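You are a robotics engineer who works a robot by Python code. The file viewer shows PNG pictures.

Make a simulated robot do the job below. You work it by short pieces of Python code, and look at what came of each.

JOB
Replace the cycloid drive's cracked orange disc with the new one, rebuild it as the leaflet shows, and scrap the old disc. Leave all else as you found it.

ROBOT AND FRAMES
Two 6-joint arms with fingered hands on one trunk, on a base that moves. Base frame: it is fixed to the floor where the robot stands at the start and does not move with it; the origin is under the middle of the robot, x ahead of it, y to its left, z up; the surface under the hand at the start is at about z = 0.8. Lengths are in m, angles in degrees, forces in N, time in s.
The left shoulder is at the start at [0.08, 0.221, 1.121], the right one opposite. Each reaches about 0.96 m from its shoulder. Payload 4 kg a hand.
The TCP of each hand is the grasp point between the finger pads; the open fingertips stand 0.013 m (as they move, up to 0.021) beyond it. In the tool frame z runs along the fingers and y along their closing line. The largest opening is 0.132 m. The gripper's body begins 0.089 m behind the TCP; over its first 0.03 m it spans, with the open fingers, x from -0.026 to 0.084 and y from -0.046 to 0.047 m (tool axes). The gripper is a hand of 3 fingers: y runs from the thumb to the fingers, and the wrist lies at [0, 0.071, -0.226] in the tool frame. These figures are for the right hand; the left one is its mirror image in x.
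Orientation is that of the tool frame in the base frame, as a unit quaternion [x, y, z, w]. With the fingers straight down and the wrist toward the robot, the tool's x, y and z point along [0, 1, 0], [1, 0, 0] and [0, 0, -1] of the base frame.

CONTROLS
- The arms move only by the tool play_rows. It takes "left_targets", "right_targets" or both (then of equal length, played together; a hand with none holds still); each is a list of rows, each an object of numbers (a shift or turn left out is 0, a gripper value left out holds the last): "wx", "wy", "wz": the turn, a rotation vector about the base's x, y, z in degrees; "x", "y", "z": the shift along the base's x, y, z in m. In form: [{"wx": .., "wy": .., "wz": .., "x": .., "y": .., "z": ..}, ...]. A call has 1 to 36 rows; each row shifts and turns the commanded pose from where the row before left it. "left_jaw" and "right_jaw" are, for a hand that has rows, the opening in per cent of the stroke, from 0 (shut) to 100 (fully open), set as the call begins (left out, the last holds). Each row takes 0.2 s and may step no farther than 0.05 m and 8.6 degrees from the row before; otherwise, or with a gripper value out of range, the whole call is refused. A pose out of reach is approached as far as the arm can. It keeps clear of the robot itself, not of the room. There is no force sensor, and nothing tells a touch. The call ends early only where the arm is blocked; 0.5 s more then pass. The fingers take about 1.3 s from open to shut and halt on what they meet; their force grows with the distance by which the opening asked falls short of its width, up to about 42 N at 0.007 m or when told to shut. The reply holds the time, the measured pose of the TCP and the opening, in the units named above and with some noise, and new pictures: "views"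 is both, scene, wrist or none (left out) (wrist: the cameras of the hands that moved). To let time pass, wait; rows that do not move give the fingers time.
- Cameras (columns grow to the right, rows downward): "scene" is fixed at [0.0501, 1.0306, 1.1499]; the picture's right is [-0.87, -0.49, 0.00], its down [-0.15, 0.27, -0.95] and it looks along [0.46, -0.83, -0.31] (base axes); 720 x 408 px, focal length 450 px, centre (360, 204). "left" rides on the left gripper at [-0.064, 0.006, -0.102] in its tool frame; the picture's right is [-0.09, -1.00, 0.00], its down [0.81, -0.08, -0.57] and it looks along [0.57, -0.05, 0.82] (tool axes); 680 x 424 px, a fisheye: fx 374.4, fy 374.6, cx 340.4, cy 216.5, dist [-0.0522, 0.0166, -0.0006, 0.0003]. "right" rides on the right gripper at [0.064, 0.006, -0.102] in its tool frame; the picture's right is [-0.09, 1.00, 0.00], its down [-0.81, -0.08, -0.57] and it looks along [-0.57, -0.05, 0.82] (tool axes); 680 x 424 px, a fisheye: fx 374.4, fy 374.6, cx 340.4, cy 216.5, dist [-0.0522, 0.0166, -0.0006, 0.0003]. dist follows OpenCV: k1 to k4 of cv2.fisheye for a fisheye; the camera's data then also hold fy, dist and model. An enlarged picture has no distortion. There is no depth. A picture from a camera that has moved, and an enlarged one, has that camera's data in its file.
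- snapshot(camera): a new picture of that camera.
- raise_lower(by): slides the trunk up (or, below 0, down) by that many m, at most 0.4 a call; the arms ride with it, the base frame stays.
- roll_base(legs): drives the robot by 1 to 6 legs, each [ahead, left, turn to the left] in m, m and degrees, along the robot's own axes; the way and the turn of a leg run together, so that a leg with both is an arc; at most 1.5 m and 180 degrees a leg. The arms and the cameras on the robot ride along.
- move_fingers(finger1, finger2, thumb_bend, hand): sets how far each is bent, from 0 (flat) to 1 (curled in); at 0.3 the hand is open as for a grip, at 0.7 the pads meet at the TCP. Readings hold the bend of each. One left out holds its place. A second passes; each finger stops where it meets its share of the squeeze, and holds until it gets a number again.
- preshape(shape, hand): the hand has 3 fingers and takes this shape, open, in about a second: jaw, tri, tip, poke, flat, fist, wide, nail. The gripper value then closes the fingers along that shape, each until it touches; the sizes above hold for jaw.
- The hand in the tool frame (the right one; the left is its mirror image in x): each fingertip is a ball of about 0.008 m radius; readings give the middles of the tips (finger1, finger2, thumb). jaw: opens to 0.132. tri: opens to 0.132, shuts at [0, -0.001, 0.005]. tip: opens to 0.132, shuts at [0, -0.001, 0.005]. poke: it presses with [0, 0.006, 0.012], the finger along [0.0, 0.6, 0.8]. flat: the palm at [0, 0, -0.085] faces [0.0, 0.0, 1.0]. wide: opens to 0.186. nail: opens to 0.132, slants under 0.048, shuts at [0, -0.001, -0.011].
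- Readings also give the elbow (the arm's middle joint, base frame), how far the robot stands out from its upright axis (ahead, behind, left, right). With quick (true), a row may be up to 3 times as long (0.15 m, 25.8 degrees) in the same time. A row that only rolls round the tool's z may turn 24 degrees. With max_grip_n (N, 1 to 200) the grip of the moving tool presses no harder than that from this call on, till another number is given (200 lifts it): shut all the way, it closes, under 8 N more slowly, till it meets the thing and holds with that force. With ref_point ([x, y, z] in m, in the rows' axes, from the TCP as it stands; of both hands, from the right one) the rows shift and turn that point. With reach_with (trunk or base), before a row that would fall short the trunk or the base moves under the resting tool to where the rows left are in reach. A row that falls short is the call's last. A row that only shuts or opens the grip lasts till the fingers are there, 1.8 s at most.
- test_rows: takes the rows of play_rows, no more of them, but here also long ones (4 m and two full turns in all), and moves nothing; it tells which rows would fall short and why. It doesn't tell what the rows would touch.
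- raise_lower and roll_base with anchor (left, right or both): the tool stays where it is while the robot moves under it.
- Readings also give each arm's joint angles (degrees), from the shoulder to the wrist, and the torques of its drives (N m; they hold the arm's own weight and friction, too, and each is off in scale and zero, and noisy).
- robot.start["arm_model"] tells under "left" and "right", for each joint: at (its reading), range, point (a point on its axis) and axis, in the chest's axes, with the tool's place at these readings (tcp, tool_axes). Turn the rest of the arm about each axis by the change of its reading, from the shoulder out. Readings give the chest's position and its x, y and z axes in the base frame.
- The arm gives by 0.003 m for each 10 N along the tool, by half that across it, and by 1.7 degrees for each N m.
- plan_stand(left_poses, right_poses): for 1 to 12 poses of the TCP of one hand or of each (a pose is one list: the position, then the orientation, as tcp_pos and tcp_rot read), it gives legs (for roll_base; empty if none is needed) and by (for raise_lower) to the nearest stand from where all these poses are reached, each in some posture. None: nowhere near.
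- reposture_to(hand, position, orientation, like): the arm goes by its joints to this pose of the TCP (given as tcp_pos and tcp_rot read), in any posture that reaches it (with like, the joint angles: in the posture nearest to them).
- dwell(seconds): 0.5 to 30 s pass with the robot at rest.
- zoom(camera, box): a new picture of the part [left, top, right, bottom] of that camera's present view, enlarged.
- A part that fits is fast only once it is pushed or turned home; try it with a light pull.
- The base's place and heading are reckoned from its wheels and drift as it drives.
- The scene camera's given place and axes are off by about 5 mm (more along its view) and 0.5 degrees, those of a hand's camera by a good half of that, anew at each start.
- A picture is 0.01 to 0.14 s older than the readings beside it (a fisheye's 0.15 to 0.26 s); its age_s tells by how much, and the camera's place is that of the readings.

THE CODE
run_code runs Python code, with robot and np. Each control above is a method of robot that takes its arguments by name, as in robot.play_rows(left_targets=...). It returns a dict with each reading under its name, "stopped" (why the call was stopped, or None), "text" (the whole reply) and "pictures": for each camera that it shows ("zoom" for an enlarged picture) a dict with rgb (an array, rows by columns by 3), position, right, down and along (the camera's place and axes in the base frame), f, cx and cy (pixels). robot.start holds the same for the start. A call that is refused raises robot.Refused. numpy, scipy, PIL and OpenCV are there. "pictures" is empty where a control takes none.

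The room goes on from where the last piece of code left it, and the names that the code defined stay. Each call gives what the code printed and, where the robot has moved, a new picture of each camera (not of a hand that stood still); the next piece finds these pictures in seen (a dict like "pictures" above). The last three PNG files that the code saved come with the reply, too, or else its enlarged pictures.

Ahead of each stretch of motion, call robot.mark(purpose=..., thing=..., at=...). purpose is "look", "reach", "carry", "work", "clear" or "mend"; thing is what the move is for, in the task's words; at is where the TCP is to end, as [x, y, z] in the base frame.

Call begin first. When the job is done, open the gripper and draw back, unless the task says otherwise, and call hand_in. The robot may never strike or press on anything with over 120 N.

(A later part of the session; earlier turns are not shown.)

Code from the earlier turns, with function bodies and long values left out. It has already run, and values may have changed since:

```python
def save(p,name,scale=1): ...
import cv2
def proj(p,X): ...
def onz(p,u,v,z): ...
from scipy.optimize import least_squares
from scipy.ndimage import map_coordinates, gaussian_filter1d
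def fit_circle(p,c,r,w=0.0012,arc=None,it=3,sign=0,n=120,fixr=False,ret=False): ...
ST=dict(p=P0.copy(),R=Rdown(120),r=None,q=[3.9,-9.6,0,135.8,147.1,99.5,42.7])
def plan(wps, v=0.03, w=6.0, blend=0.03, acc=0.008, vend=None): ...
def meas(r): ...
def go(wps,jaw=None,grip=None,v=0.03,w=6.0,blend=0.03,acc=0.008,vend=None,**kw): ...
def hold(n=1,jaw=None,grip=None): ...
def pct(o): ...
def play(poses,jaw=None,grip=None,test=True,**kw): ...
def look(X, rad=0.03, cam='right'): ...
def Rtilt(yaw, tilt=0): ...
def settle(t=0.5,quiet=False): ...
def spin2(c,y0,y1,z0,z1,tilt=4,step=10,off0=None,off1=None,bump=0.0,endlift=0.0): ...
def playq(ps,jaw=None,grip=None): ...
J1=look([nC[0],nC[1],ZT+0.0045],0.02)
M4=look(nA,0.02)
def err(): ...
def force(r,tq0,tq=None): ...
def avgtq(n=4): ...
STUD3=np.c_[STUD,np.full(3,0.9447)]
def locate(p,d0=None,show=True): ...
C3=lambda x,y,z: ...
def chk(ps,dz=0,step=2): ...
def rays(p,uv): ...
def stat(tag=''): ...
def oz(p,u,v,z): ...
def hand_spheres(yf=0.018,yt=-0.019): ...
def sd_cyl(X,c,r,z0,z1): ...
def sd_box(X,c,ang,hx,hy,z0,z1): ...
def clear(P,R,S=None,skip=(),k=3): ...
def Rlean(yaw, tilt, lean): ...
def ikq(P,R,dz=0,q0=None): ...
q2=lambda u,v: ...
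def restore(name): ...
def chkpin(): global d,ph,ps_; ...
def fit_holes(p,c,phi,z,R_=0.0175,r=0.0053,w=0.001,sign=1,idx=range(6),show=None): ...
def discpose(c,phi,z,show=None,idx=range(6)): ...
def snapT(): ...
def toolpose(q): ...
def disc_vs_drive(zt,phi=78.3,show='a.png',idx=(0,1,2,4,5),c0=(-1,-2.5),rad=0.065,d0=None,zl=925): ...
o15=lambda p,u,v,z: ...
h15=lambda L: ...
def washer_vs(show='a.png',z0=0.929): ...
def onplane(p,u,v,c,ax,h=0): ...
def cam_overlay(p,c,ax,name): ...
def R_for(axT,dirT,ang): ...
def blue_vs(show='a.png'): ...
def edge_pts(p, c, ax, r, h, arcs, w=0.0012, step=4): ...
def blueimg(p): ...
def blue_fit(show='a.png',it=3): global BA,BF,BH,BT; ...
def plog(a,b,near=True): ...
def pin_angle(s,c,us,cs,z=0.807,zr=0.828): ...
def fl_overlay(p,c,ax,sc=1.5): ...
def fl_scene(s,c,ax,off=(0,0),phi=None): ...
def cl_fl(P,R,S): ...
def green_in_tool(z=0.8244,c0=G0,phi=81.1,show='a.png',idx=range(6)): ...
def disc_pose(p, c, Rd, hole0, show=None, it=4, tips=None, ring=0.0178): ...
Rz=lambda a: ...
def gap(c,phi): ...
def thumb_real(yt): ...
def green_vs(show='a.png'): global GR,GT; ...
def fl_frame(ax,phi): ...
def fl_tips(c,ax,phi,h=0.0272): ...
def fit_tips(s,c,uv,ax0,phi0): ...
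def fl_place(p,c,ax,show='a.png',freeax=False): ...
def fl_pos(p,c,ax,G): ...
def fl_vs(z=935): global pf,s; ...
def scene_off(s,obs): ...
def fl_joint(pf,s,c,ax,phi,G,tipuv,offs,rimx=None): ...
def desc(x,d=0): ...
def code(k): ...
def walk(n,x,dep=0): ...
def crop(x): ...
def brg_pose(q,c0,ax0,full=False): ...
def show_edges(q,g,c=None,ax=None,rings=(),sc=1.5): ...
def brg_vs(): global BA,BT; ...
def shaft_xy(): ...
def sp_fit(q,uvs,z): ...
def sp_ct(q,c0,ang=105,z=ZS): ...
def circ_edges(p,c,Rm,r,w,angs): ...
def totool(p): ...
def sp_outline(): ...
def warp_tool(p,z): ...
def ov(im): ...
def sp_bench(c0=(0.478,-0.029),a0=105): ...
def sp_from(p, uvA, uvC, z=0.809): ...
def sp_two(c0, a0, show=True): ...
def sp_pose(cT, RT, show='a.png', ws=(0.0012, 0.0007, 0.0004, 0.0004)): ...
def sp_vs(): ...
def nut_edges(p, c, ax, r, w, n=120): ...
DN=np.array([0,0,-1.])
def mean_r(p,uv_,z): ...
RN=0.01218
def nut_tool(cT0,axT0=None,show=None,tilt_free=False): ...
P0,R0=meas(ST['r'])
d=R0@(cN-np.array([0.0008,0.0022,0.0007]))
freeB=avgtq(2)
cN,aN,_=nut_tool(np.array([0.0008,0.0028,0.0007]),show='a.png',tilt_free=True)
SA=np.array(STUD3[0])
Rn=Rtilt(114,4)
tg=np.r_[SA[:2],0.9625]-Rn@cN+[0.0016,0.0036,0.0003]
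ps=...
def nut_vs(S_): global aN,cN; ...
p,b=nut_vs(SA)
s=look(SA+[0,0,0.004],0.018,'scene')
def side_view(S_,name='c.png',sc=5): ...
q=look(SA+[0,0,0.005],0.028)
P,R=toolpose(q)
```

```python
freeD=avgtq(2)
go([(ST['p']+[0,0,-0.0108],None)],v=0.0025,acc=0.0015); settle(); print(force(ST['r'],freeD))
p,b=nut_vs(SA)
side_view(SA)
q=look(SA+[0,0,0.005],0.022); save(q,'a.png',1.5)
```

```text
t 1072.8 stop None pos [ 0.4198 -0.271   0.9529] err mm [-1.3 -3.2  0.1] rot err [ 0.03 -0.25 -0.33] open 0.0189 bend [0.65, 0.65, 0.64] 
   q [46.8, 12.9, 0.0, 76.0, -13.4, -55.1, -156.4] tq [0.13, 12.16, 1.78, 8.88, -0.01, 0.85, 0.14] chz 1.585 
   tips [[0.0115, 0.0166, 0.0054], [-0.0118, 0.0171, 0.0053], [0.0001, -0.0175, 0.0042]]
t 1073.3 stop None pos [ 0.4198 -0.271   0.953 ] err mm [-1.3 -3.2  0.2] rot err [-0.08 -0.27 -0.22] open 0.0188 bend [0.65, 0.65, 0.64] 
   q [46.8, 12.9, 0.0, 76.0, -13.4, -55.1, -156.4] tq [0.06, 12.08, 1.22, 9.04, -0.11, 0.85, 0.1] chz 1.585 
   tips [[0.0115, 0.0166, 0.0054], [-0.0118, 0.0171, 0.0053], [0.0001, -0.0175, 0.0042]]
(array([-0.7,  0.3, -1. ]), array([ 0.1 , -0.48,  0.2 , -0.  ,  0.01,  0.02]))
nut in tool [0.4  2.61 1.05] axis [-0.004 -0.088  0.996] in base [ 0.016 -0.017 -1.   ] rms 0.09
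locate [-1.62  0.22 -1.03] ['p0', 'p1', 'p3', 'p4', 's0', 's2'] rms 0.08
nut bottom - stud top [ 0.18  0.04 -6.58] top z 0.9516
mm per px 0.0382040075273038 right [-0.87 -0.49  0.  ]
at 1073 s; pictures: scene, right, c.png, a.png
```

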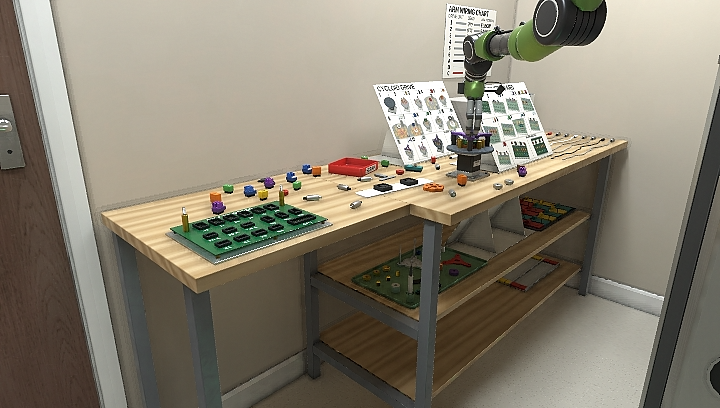

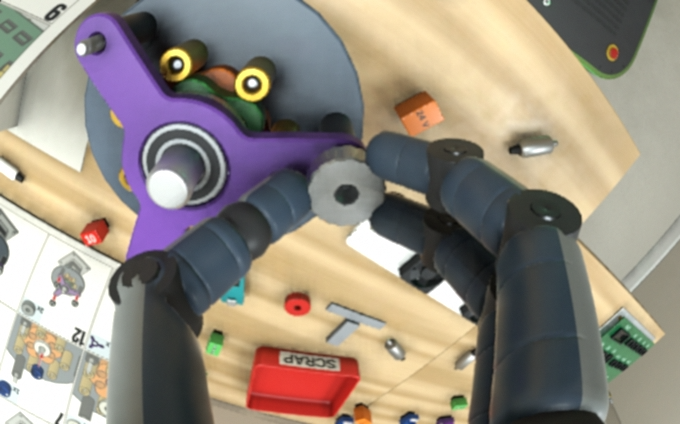

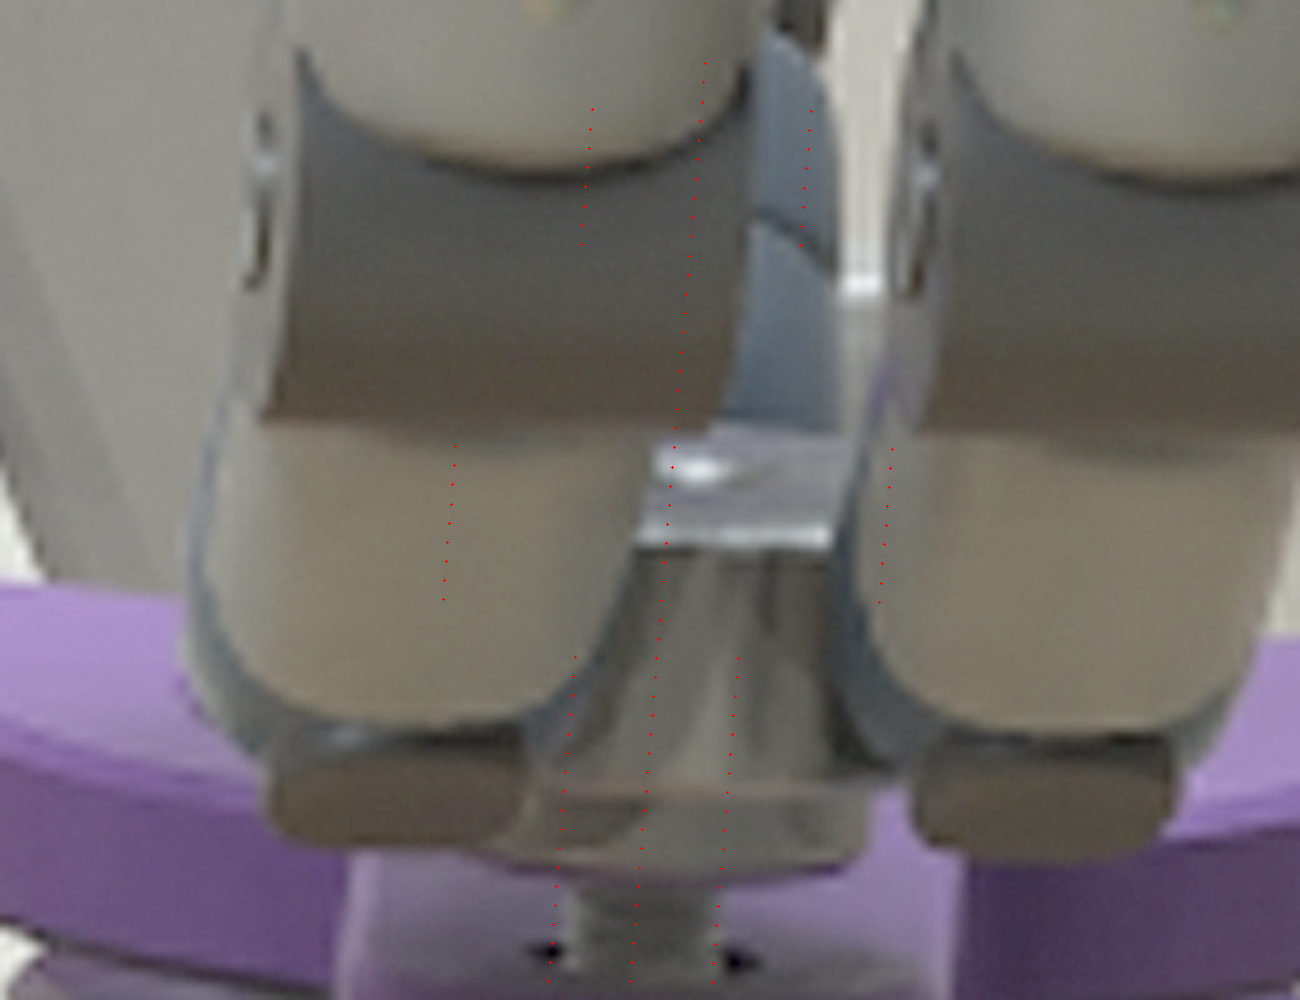

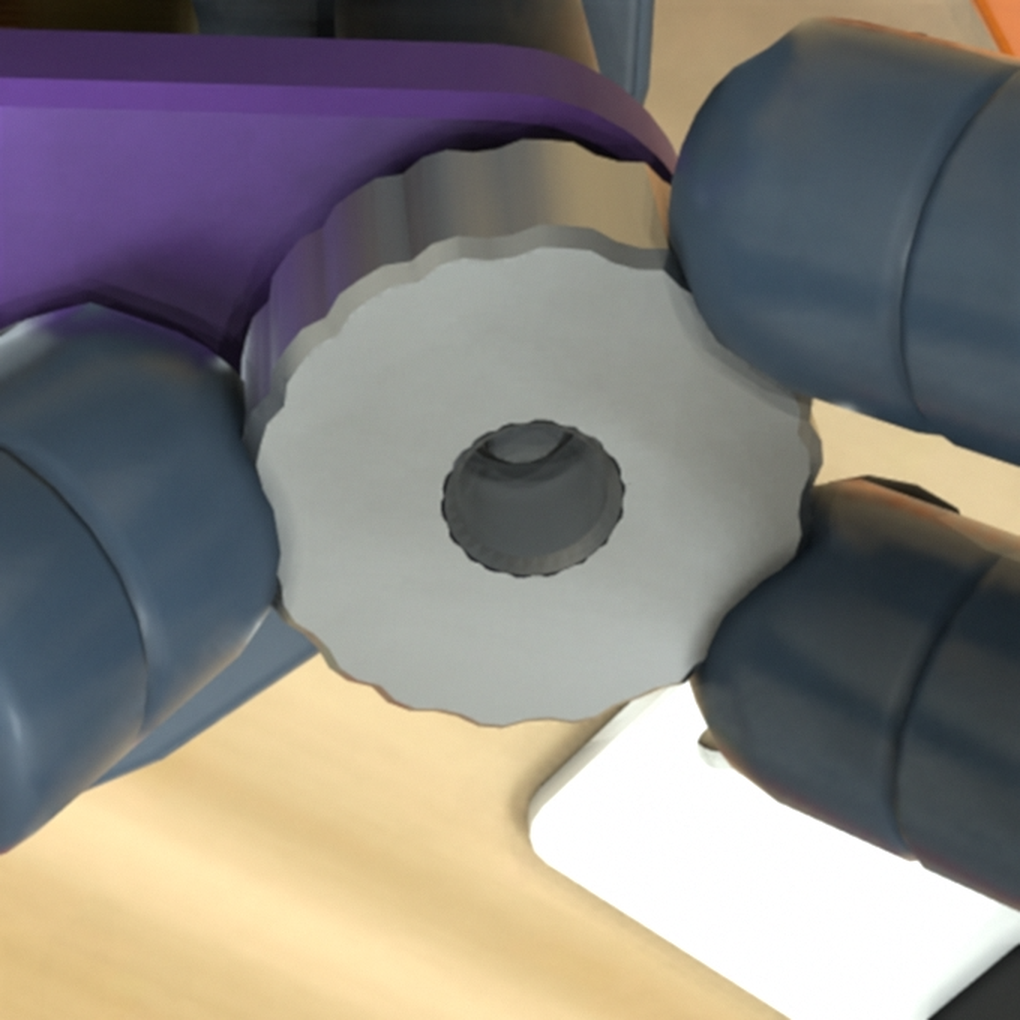

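```python
OFF=np.array([0.0005,0.0028,0.0])
def axis_pt(): return ST['p']+ST['R']@OFF
def nut_height(S_,show=None):
    # stud top seen down the nut's hole gives the nut's height over it
    cN_,aN_,p=nut_tool(np.array([0.0004,0.0028,meas(ST['r'])[0][2]-NT[0]]),show=show); P0,R0=meas(ST['r'])
    return cN_
robot.mark(purpose='work',thing='first nut: screw on',at=[float(SA[0]),float(SA[1]),0.948])
CA=axis_pt(); print(CA)
ps=spin2(CA,114,-214,0,0,off0=OFF,off1=OFF); n=len(ps)
ps=[(P+[0,0,CA[2]-0.0016*min(1,(i+1)/3)-0.0009*(i+1)/n],R) for i,(P,R) in enumerate(ps)]
playq(ps); settle()
cN,aN,_=nut_tool(np.array([0.0004,0.0028,0.0005]),show='a.png')
side_view(SA)
```

```text
[ 0.4195 -0.2654  0.953 ]
t 1080.7 stop None pos [ 0.4186 -0.2721  0.9515] err mm [-3.5 -5.5  1.2] rot err [ 0.65 -0.22 -0.17] open 0.0198 bend [0.65, 0.65, 0.64] 
   q [50.6, 13.1, 0.0, 75.4, 12.6, -54.5, 159.2] tq [-1.06, 10.28, 1.27, 7.81, 0.6, 0.65, 0.33] chz 1.5862 
   tips [[0.0125, 0.016, 0.0036], [-0.0122, 0.0161, 0.0061], [0.0001, -0.0175, 0.0042]]
t 1081.2 stop None pos [ 0.4187 -0.2721  0.9515] err mm [-3.4 -5.5  1.2] rot err [ 0.5  -0.17 -0.17] open 0.02 bend [0.65, 0.65, 0.64] 
   q [50.5, 13.1, 0.0, 75.4, 12.5, -54.5, 159.3] tq [-1.69, 10.83, 1.6, 7.65, 0.71, 0.63, 0.41] chz 1.5862 
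   tips [[0.0125, 0.016, 0.0036], [-0.0122, 0.0161, 0.0061], [0.0001, -0.0175, 0.0042]]
nut in tool [-0.22  2.47  0.48] axis [ 0.009 -0.072  0.997] in base [-0.  0. -1.] rms 0.09
mm per px 0.0382040075273038 right [-0.87 -0.49  0.  ]
at 1081 s; pictures: scene, right, a.png, c.png
```

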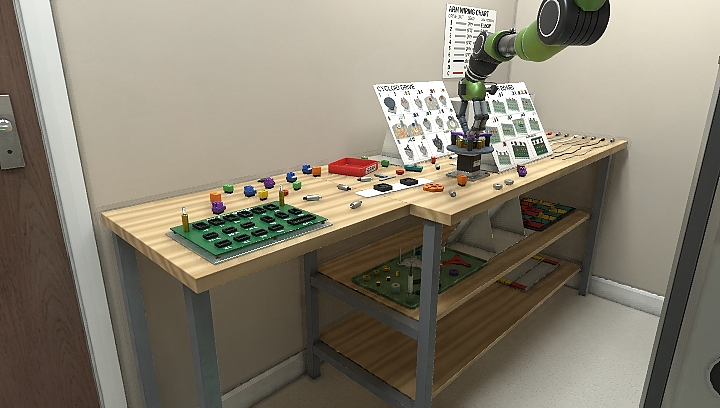

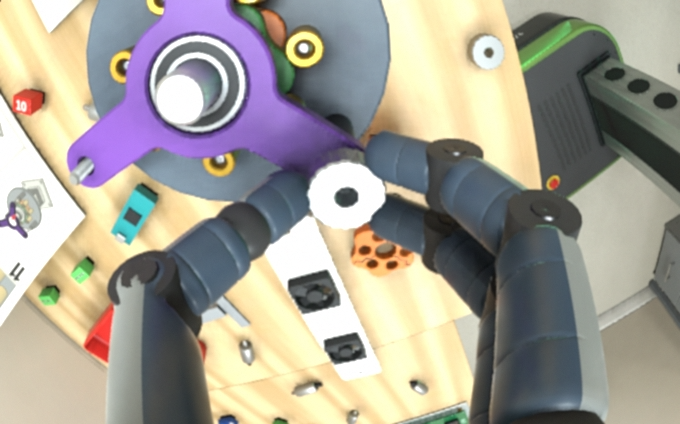

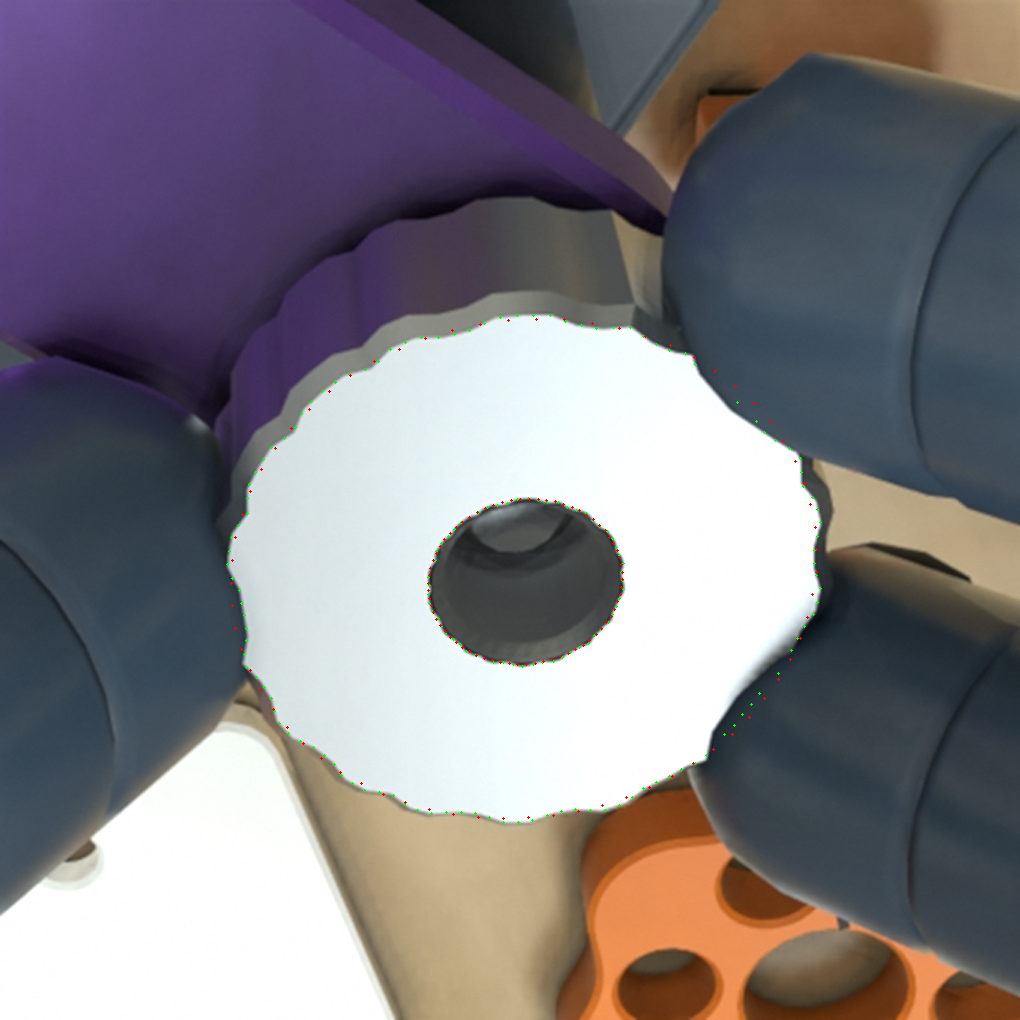

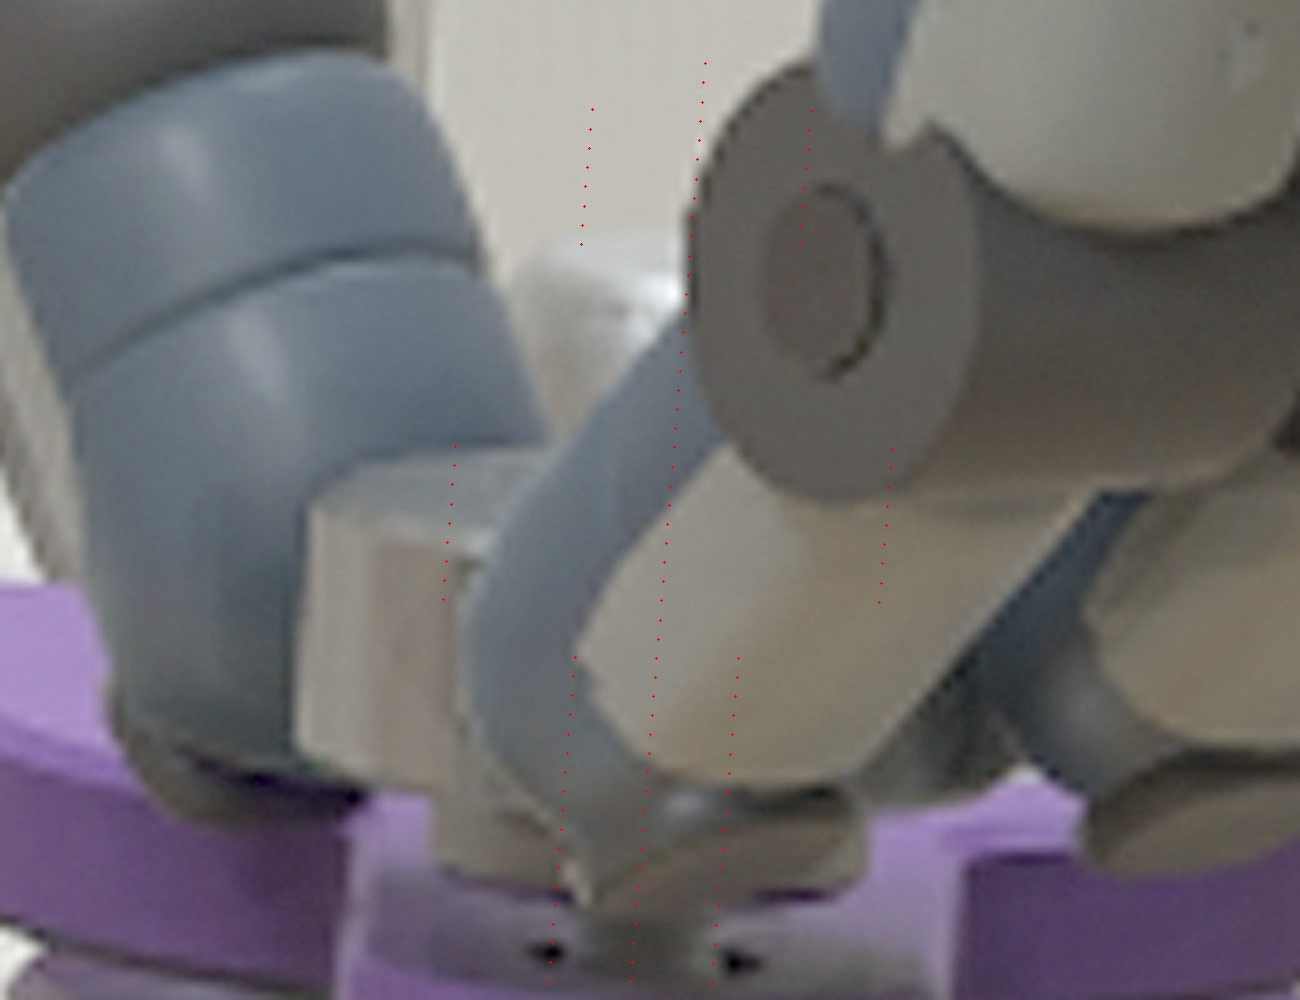

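```python
def stud_gap(pt,cN_,aN_):
    # depth of the stud's flat top under the nut's top, from the stud's far edge seen in the hole (tool frame)
    e1=pt['position']-cN_; e1-=aN_*(e1@aN_); e1/=np.linalg.norm(e1); e2=np.cross(aN_,e1); img=pt['rgb'].astype(float).mean(2); best=[]
    hs=np.arange(0.0015,0.008,0.00005); th=np.radians(np.arange(130,231,5))
    for h in hs:
        v=0
        for sg in (-1,1):
            X=cN_+aN_*h+(0.00197+sg*0.00007)*(np.outer(np.cos(th),e1)+np.outer(np.sin(th),e2)); uv_=proj(pt,X)
            v=v-sg*map_coordinates(img,[uv_[:,1],uv_[:,0]],order=1).mean()
        best.append(v)
    k=int(np.argmax(best)); return round(hs[k]*1e3,2),round(best[k],1)
hold(1,jaw=pct(0.034)); settle()
cN,aN,pt=nut_tool(np.array([0.0004,0.0028,0.0005]),show='a.png'); print('gap',stud_gap(pt,cN,aN))
e146=meas(ST['r'])[1]@(cN-OFF); print('nut - axis',(e146*1e3).round(1))
side_view(SA)
Pm,Rm=toolpose(M4); pm=totool(M4); cm_=Rm.T@(fit_circle(M4,onz(M4,529/1.5,538/1.5,0.9471),0.004,w=0.0005,it=4)[0]-Pm); print('seated gap',stud_gap(pm,cm_,Rm.T@DN))
Pm,Rm=toolpose(J1); c0=fit_circle(J1,[0.392,-0.3669,0.9511],0.004,w=0.0025,it=5); print(c0); print('free gap',stud_gap(totool(J1),Rm.T@(c0[0]-Pm),Rm.T@DN)); save(J1,'b.png')
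```

```text
t 1082.4 stop None pos [ 0.4205 -0.2709  0.9515] err mm [-1.6 -4.3  1.2] rot err [ 0.5  -0.17 -0.07] open 0.0345 bend [0.6, 0.6, 0.6] 
   q [50.5, 13.1, 0.0, 75.4, 12.6, -54.5, 159.2] tq [-0.02, 11.24, 1.37, 8.67, 0.17, 0.66, 0.02] chz 1.5861 
   tips [[0.0112, 0.0256, 0.0052], [-0.0117, 0.0255, 0.0046], [-0.0004, -0.0257, 0.0043]]
t 1082.9 stop None pos [ 0.4205 -0.2711  0.9514] err mm [-1.6 -4.5  1.1] rot err [ 0.45 -0.07 -0.01] open 0.0346 bend [0.6, 0.6, 0.59] 
   q [50.5, 13.1, 0.0, 75.4, 12.5, -54.5, 159.2] tq [0.13, 11.49, 1.46, 8.34, 0.15, 0.59, 0.12] chz 1.5856 
   tips [[0.0112, 0.0256, 0.0052], [-0.0117, 0.0255, 0.0046], [-0.0004, -0.0257, 0.0043]]
nut in tool [0.95 3.19 0.11] axis [ 0.007 -0.073  0.997] in base [-0. -0. -1.] rms 0.09
gap (5.65, 27.8)
nut - axis [-0.6 -0.2 -0.1]
mm per px 0.0382040075273038 right [-0.87 -0.49  0.  ]
seated gap (2.65, 132.0)
(array([ 0.3917, -0.3669,  0.9511]), 0.0040483044839088695, 1.0)
free gap (7.1, 15.6)
at 1083 s; pictures: scene, right, a.png, c.png, b.png
```

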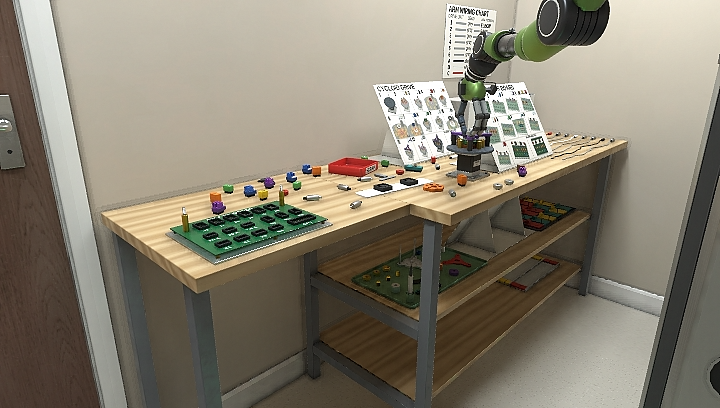

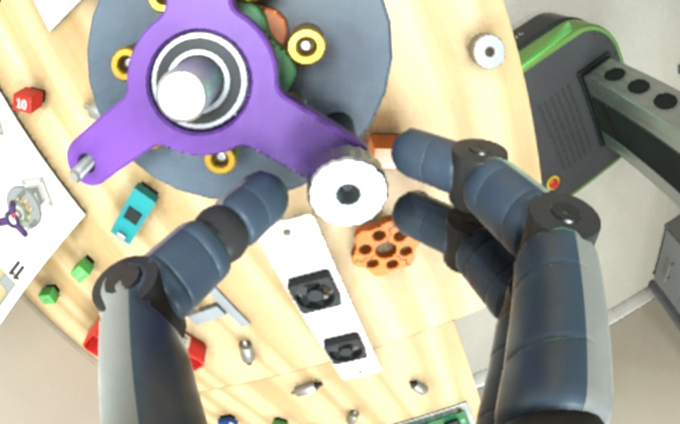

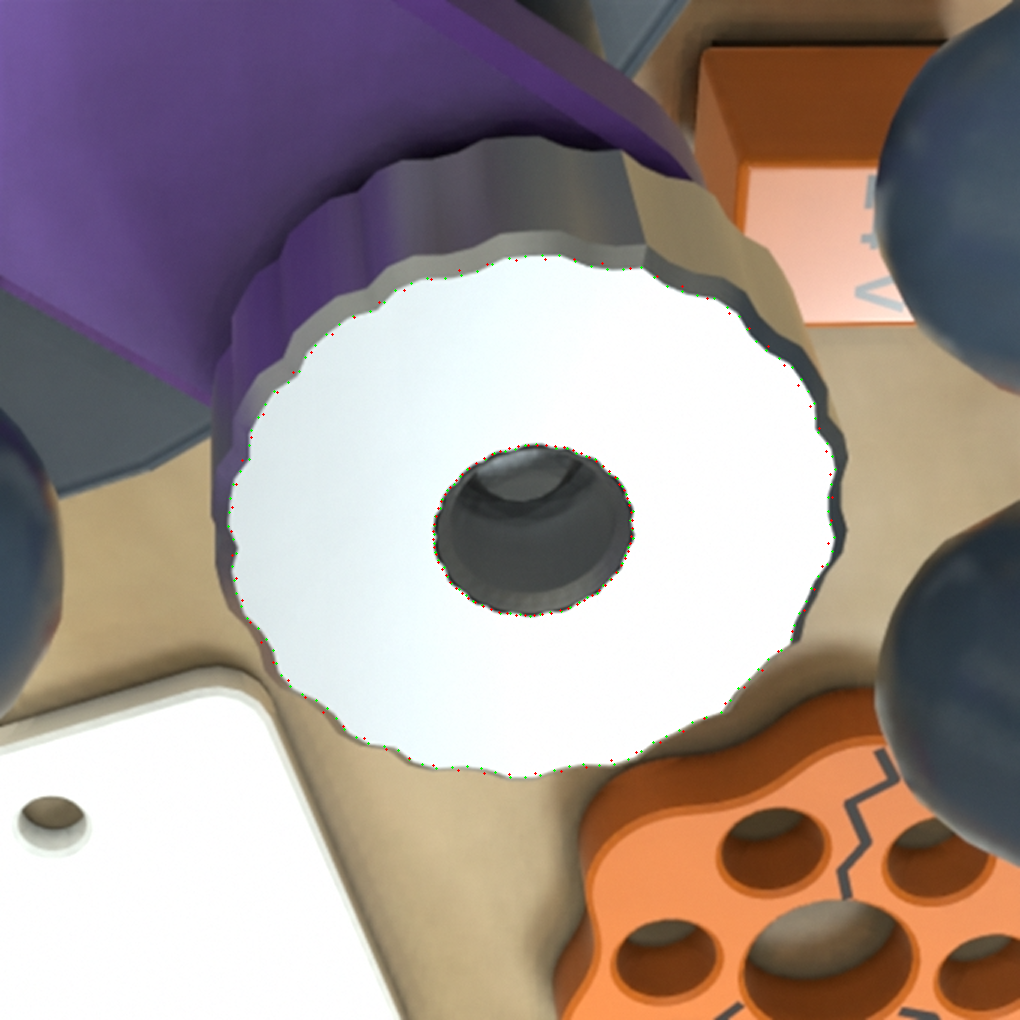

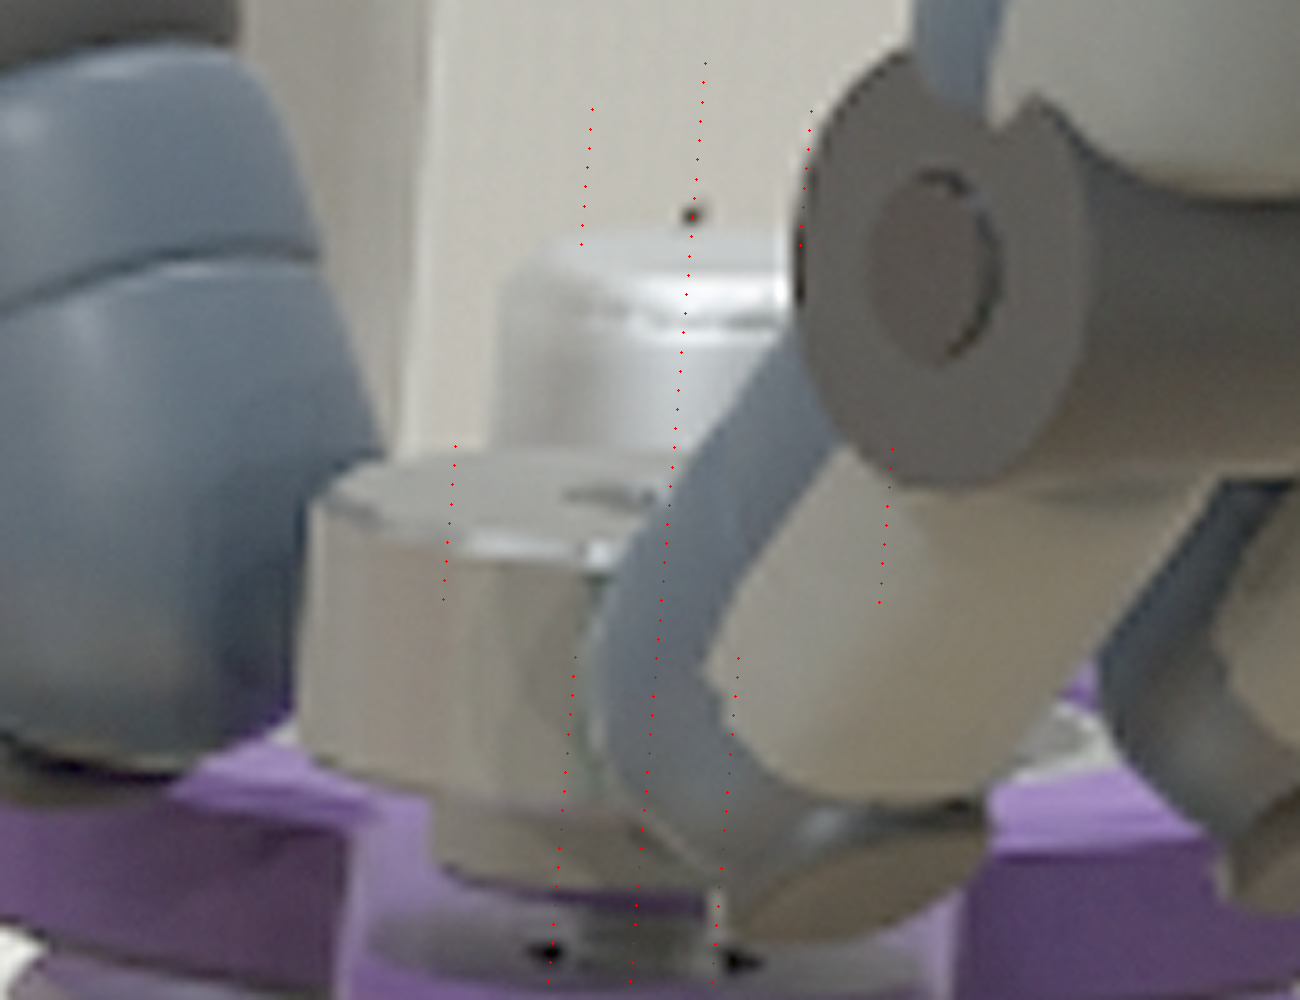

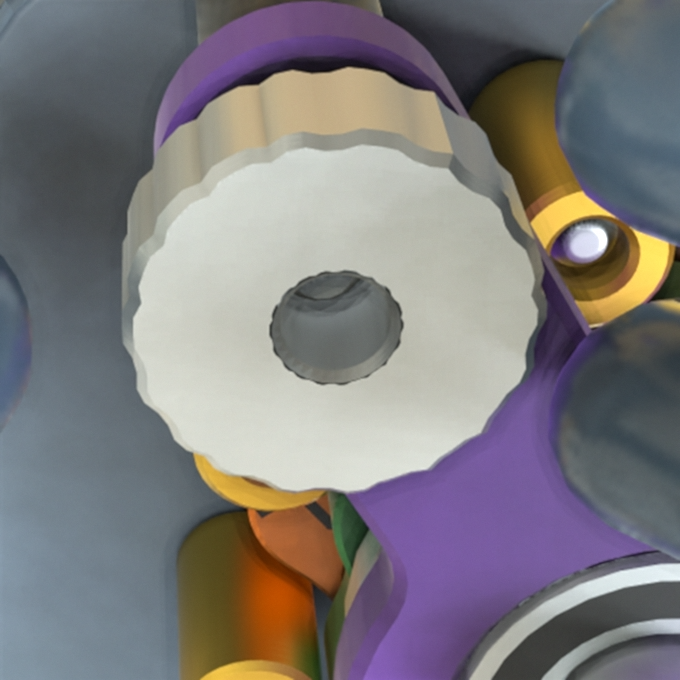

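```python
ZMIN=0.9483
def back(ya,yb,z):
    # open hand rolls back from ya to yb round the commanded axis CA
    z0=axis_pt()[2]; playq(spin2(CA,ya,yb,z0,z,step=17,off0=OFF,off1=OFF))
def stroke(ya,yb,grip=10,dz=None,step=10):
    hold(1,jaw=0,grip=grip); z0=axis_pt()[2]; z1=max(ZMIN,z0-(abs(yb-ya)/360*0.001 if dz is None else dz))
    playq(spin2(CA,ya,yb,z0,z1,off0=OFF,off1=OFF,step=step)); r=ST['r']
    print('>>> t',r['clock'],'open',r['right_opening'],'tq',r['right_joint torques'],'err',(err()*1e3).round(1))
def let_go(show=None):
    global cN,aN
    hold(1,jaw=pct(0.034)); settle(quiet=True)
    cN,aN,pt=nut_tool(np.array([0.0005,0.0028,max(0,min(0.002,cN[2]))]),show=show); e=meas(ST['r'])[1]@(cN-OFF); g=stud_gap(pt,cN,aN)
    print('>>> gap',g,'nut - axis',(e*1e3).round(1)); return e,g[0]
import io,contextlib
def qq(fn,*a,**k):
    buf=io.StringIO()
    try:
        with contextlib.redirect_stdout(buf): out=fn(*a,**k)
    except BaseException:
        print(buf.getvalue()); raise
    L=[l for l in buf.getvalue().splitlines() if l.startswith('>>>') or (l.startswith('t ') and 'stop None' not in l)]
    if L: print('\n'.join(L))
    return out
CA[:2]+=0.5*e146[:2]
qq(back,-214,114,axis_pt()[2]); qq(stroke,114,-214); e,g=qq(let_go)
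CA[:2]+=0.5*e[:2]
qq(back,-214,114,axis_pt()[2]); qq(stroke,114,-214); e,g=qq(let_go,'a.png')
side_view(SA)
```

```text
>>> t 1097.4 open 0.0187 tq [-1.25, 9.66, 1.65, 8.02, 0.72, 0.03, 0.35] err [-3.2 -4.5  1.3]
>>> gap (4.8, 32.7) nut - axis [ 0.6 -1.8 -0.9]
>>> t 1112.9 open 0.018 tq [-0.24, 11.34, 1.35, 9.16, 0.07, 0.78, 0.11] err [-3.  -2.1  1.2]
>>> gap (3.95, 43.3) nut - axis [ 0.7  0.1 -2.1]
mm per px 0.0382040075273038 right [-0.87 -0.49  0.  ]
at 1115 s; pictures: scene, a.png, c.png
```

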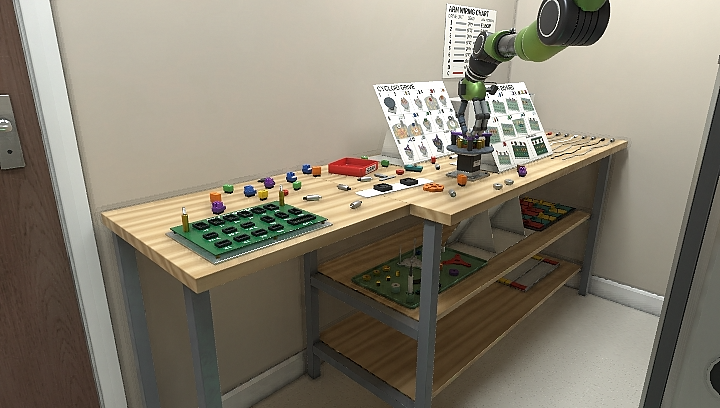

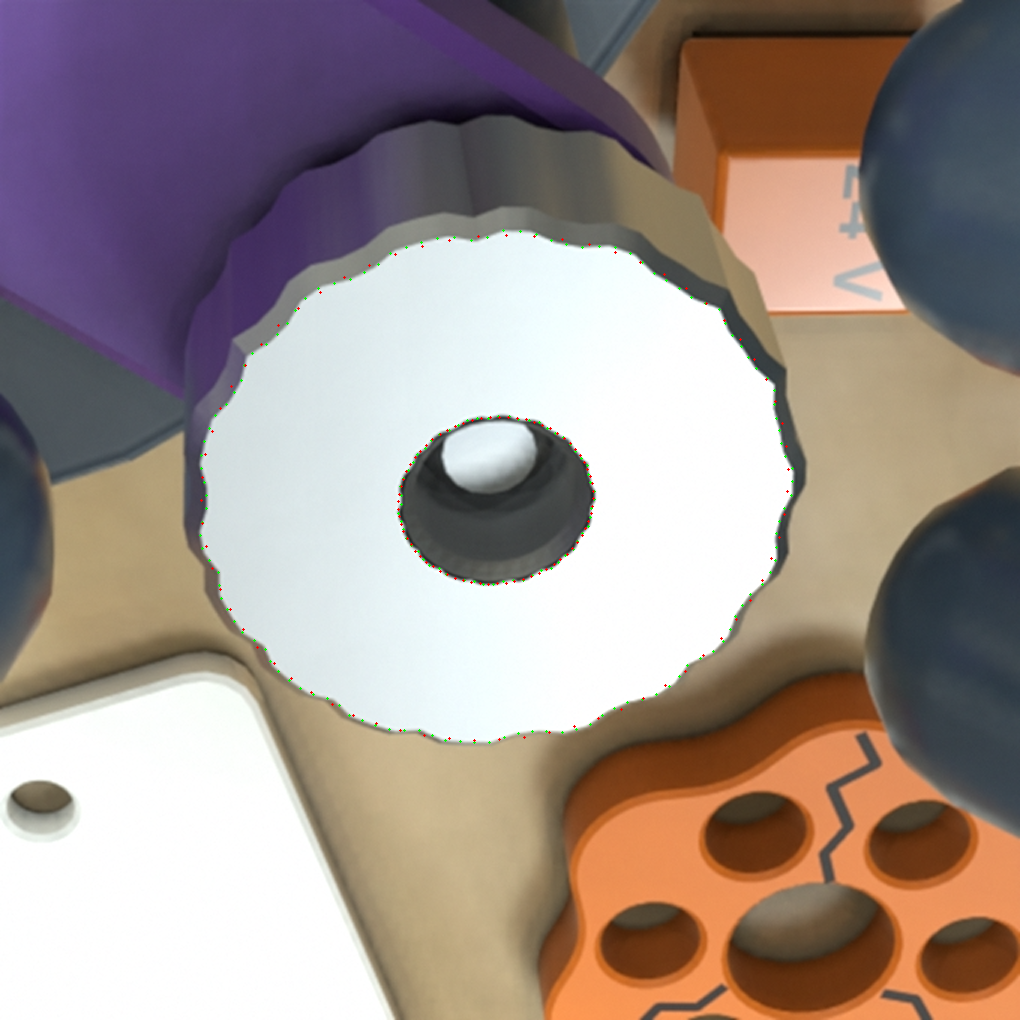

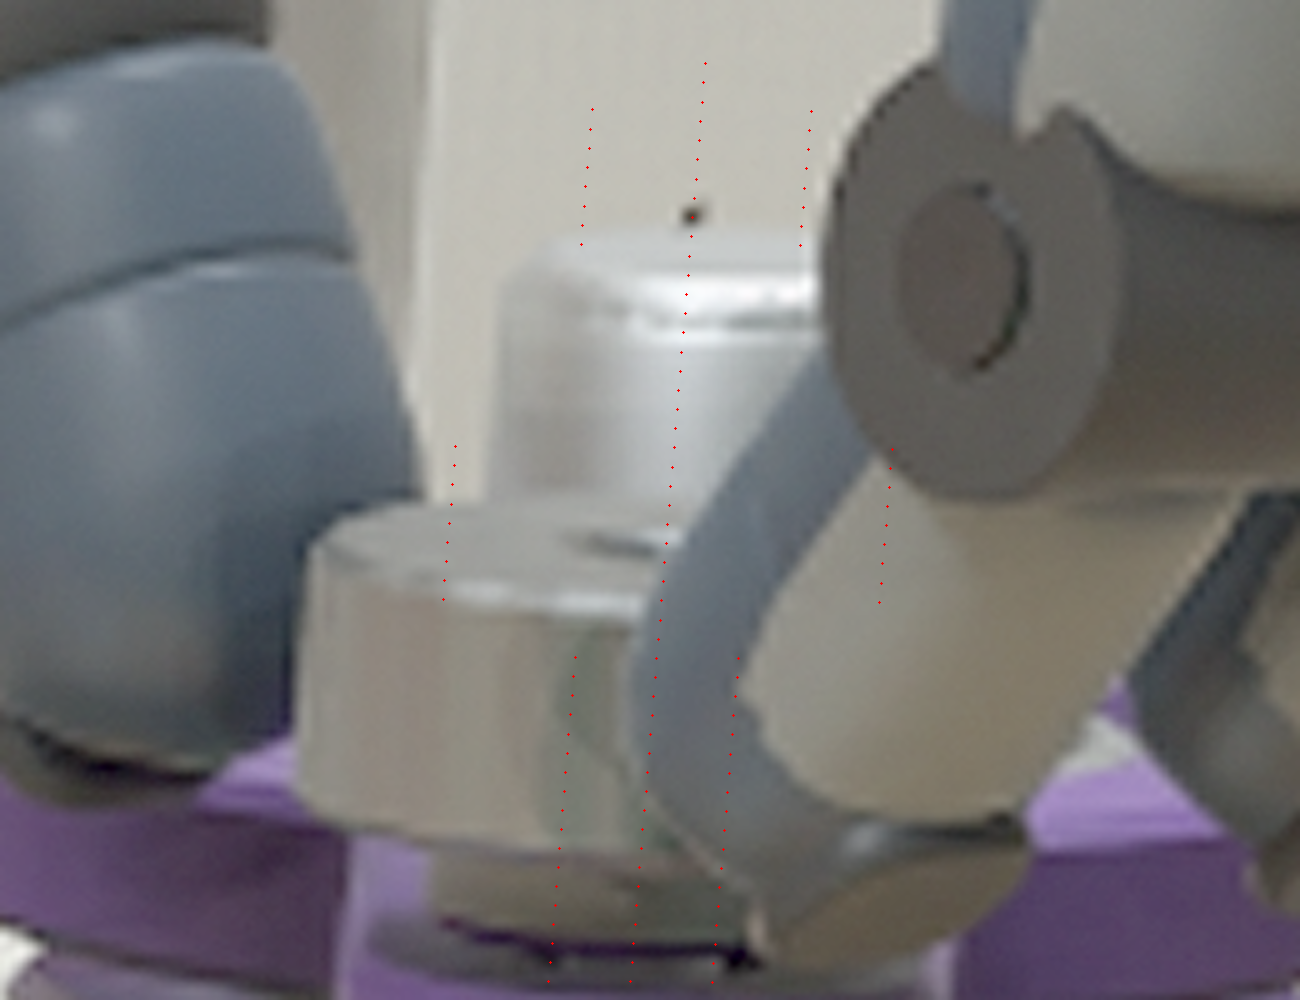

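```python
def next_z(g):
    # commanded height that puts the TCP level with the nut's top, but keeps the tips off the spider
    true=0.94445+g/1e3+cN[2]; want=max(0.94445+g/1e3+0.0003,0.9484)
    return axis_pt()[2]+np.clip(0.85*(want-true),-0.0025,0.0025)
ZMIN=0
CA[:2]+=0.5*e[:2]
qq(back,-214,114,next_z(g)); qq(stroke,114,-214,dz=0.0003); e,g=qq(let_go,'a.png')
side_view(SA)
```

```text
>>> t 1128.2 open 0.0153 tq [1.07, 11.28, 1.5, 9.27, -0.64, 0.67, -0.17] err [-2.6 -2.9  2.3]
>>> gap (3.05, 103.7) nut - axis [ 0.6 -0.3 -1.2]
mm per px 0.0382040075273038 right [-0.87 -0.49  0.  ]
at 1130 s; pictures: scene, a.png, c.png
```

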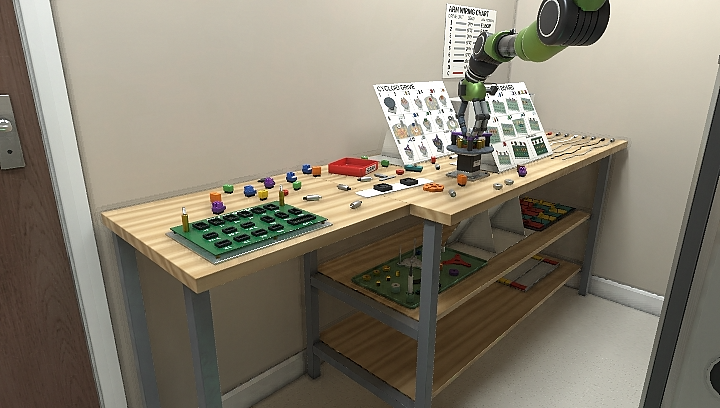

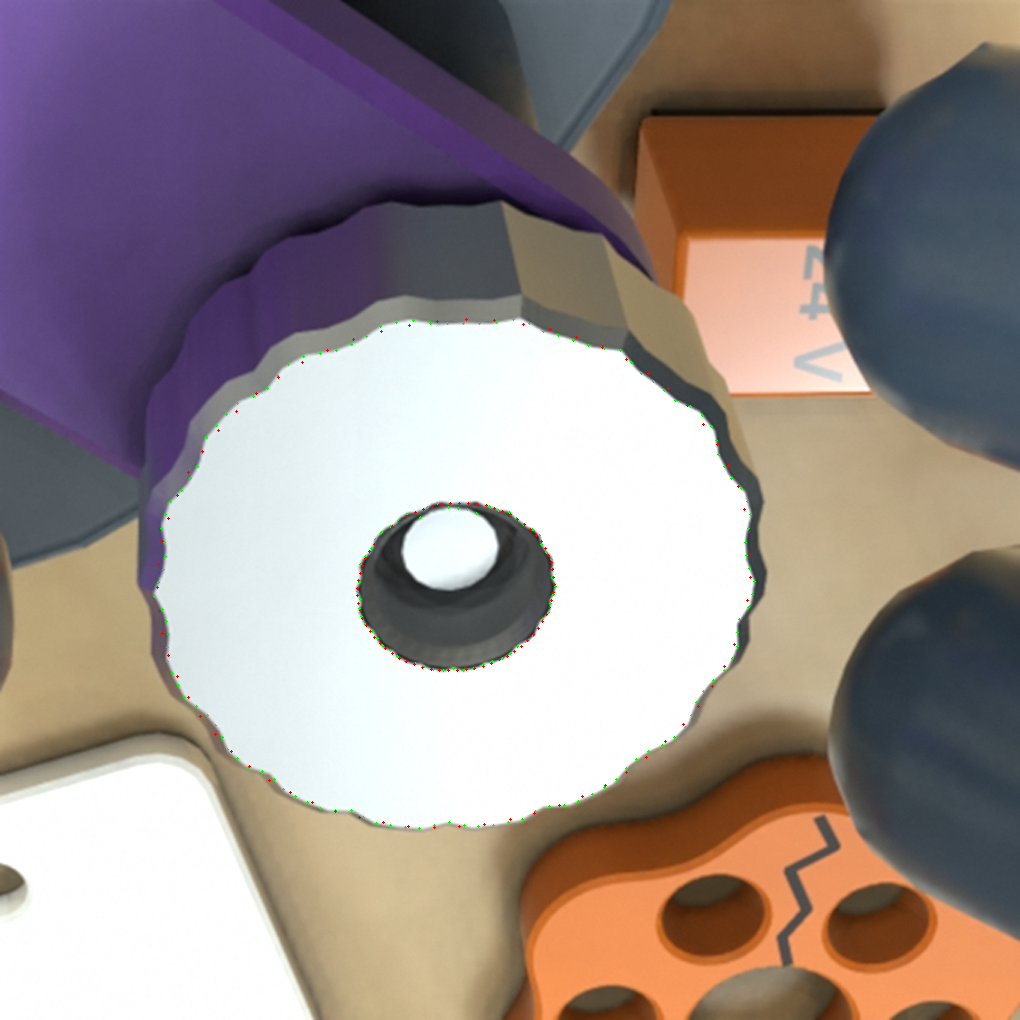

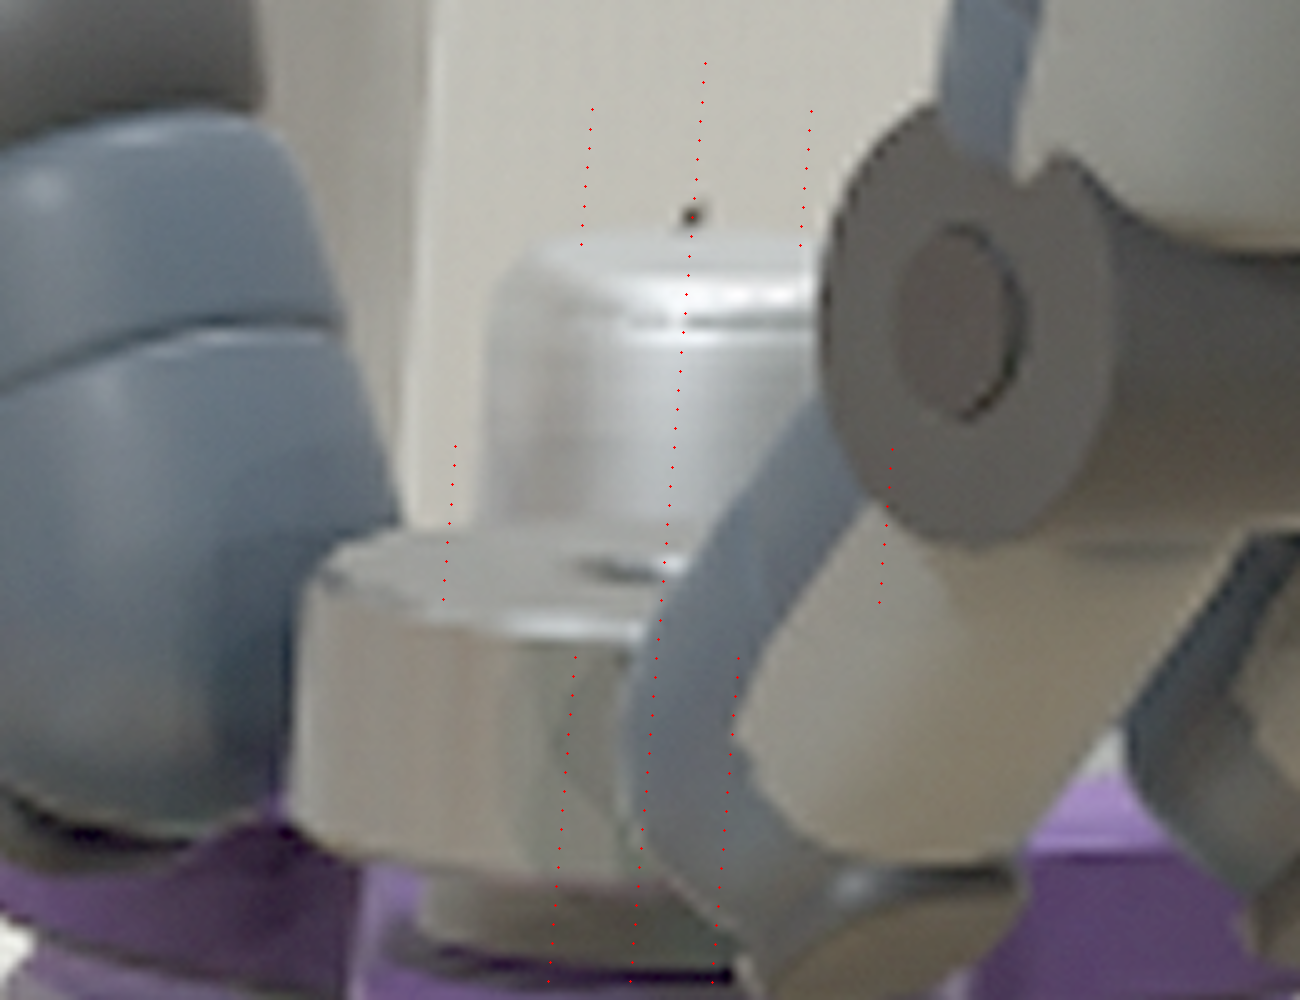

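```python
CA[:2]+=0.5*e[:2]
qq(back,-214,50,next_z(g)); qq(stroke,50,-214,grip=20,dz=0.0); settle()
e,g=qq(let_go,'a.png'); print(ST['r']['right_joint torques'])
side_view(SA)
```

```text
>>> t 1141.7 open 0.0156 tq [-0.57, 11.36, 1.75, 8.52, 0.44, 0.22, 0.29] err [-3.4 -2.6  2.3]
t 1142.2 stop None pos [ 0.4192 -0.2704  0.9487] err mm [-3.5 -2.7  2.2] rot err [ 0.36 -0.38  0.09] open 0.0156 bend [0.67, 0.67, 0.66] 
   q [50.5, 13.0, 0.0, 75.3, 12.6, -53.9, 159.1] tq [-0.17, 10.71, 1.44, 8.49, 0.2, 0.29, 0.21] chz 1.5854 
   tips [[0.0114, 0.0136, 0.0044], [-0.0117, 0.013, 0.0039], [0.0006, -0.0153, 0.0029]]
>>> gap (2.5, 137.4) nut - axis [-0.1 -0.5 -1.7]
[0.19, 11.46, 1.47, 8.32, 0.15, 0.61, 0.11]
mm per px 0.0382040075273038 right [-0.87 -0.49  0.  ]
at 1144 s; pictures: scene, a.png, c.png
```

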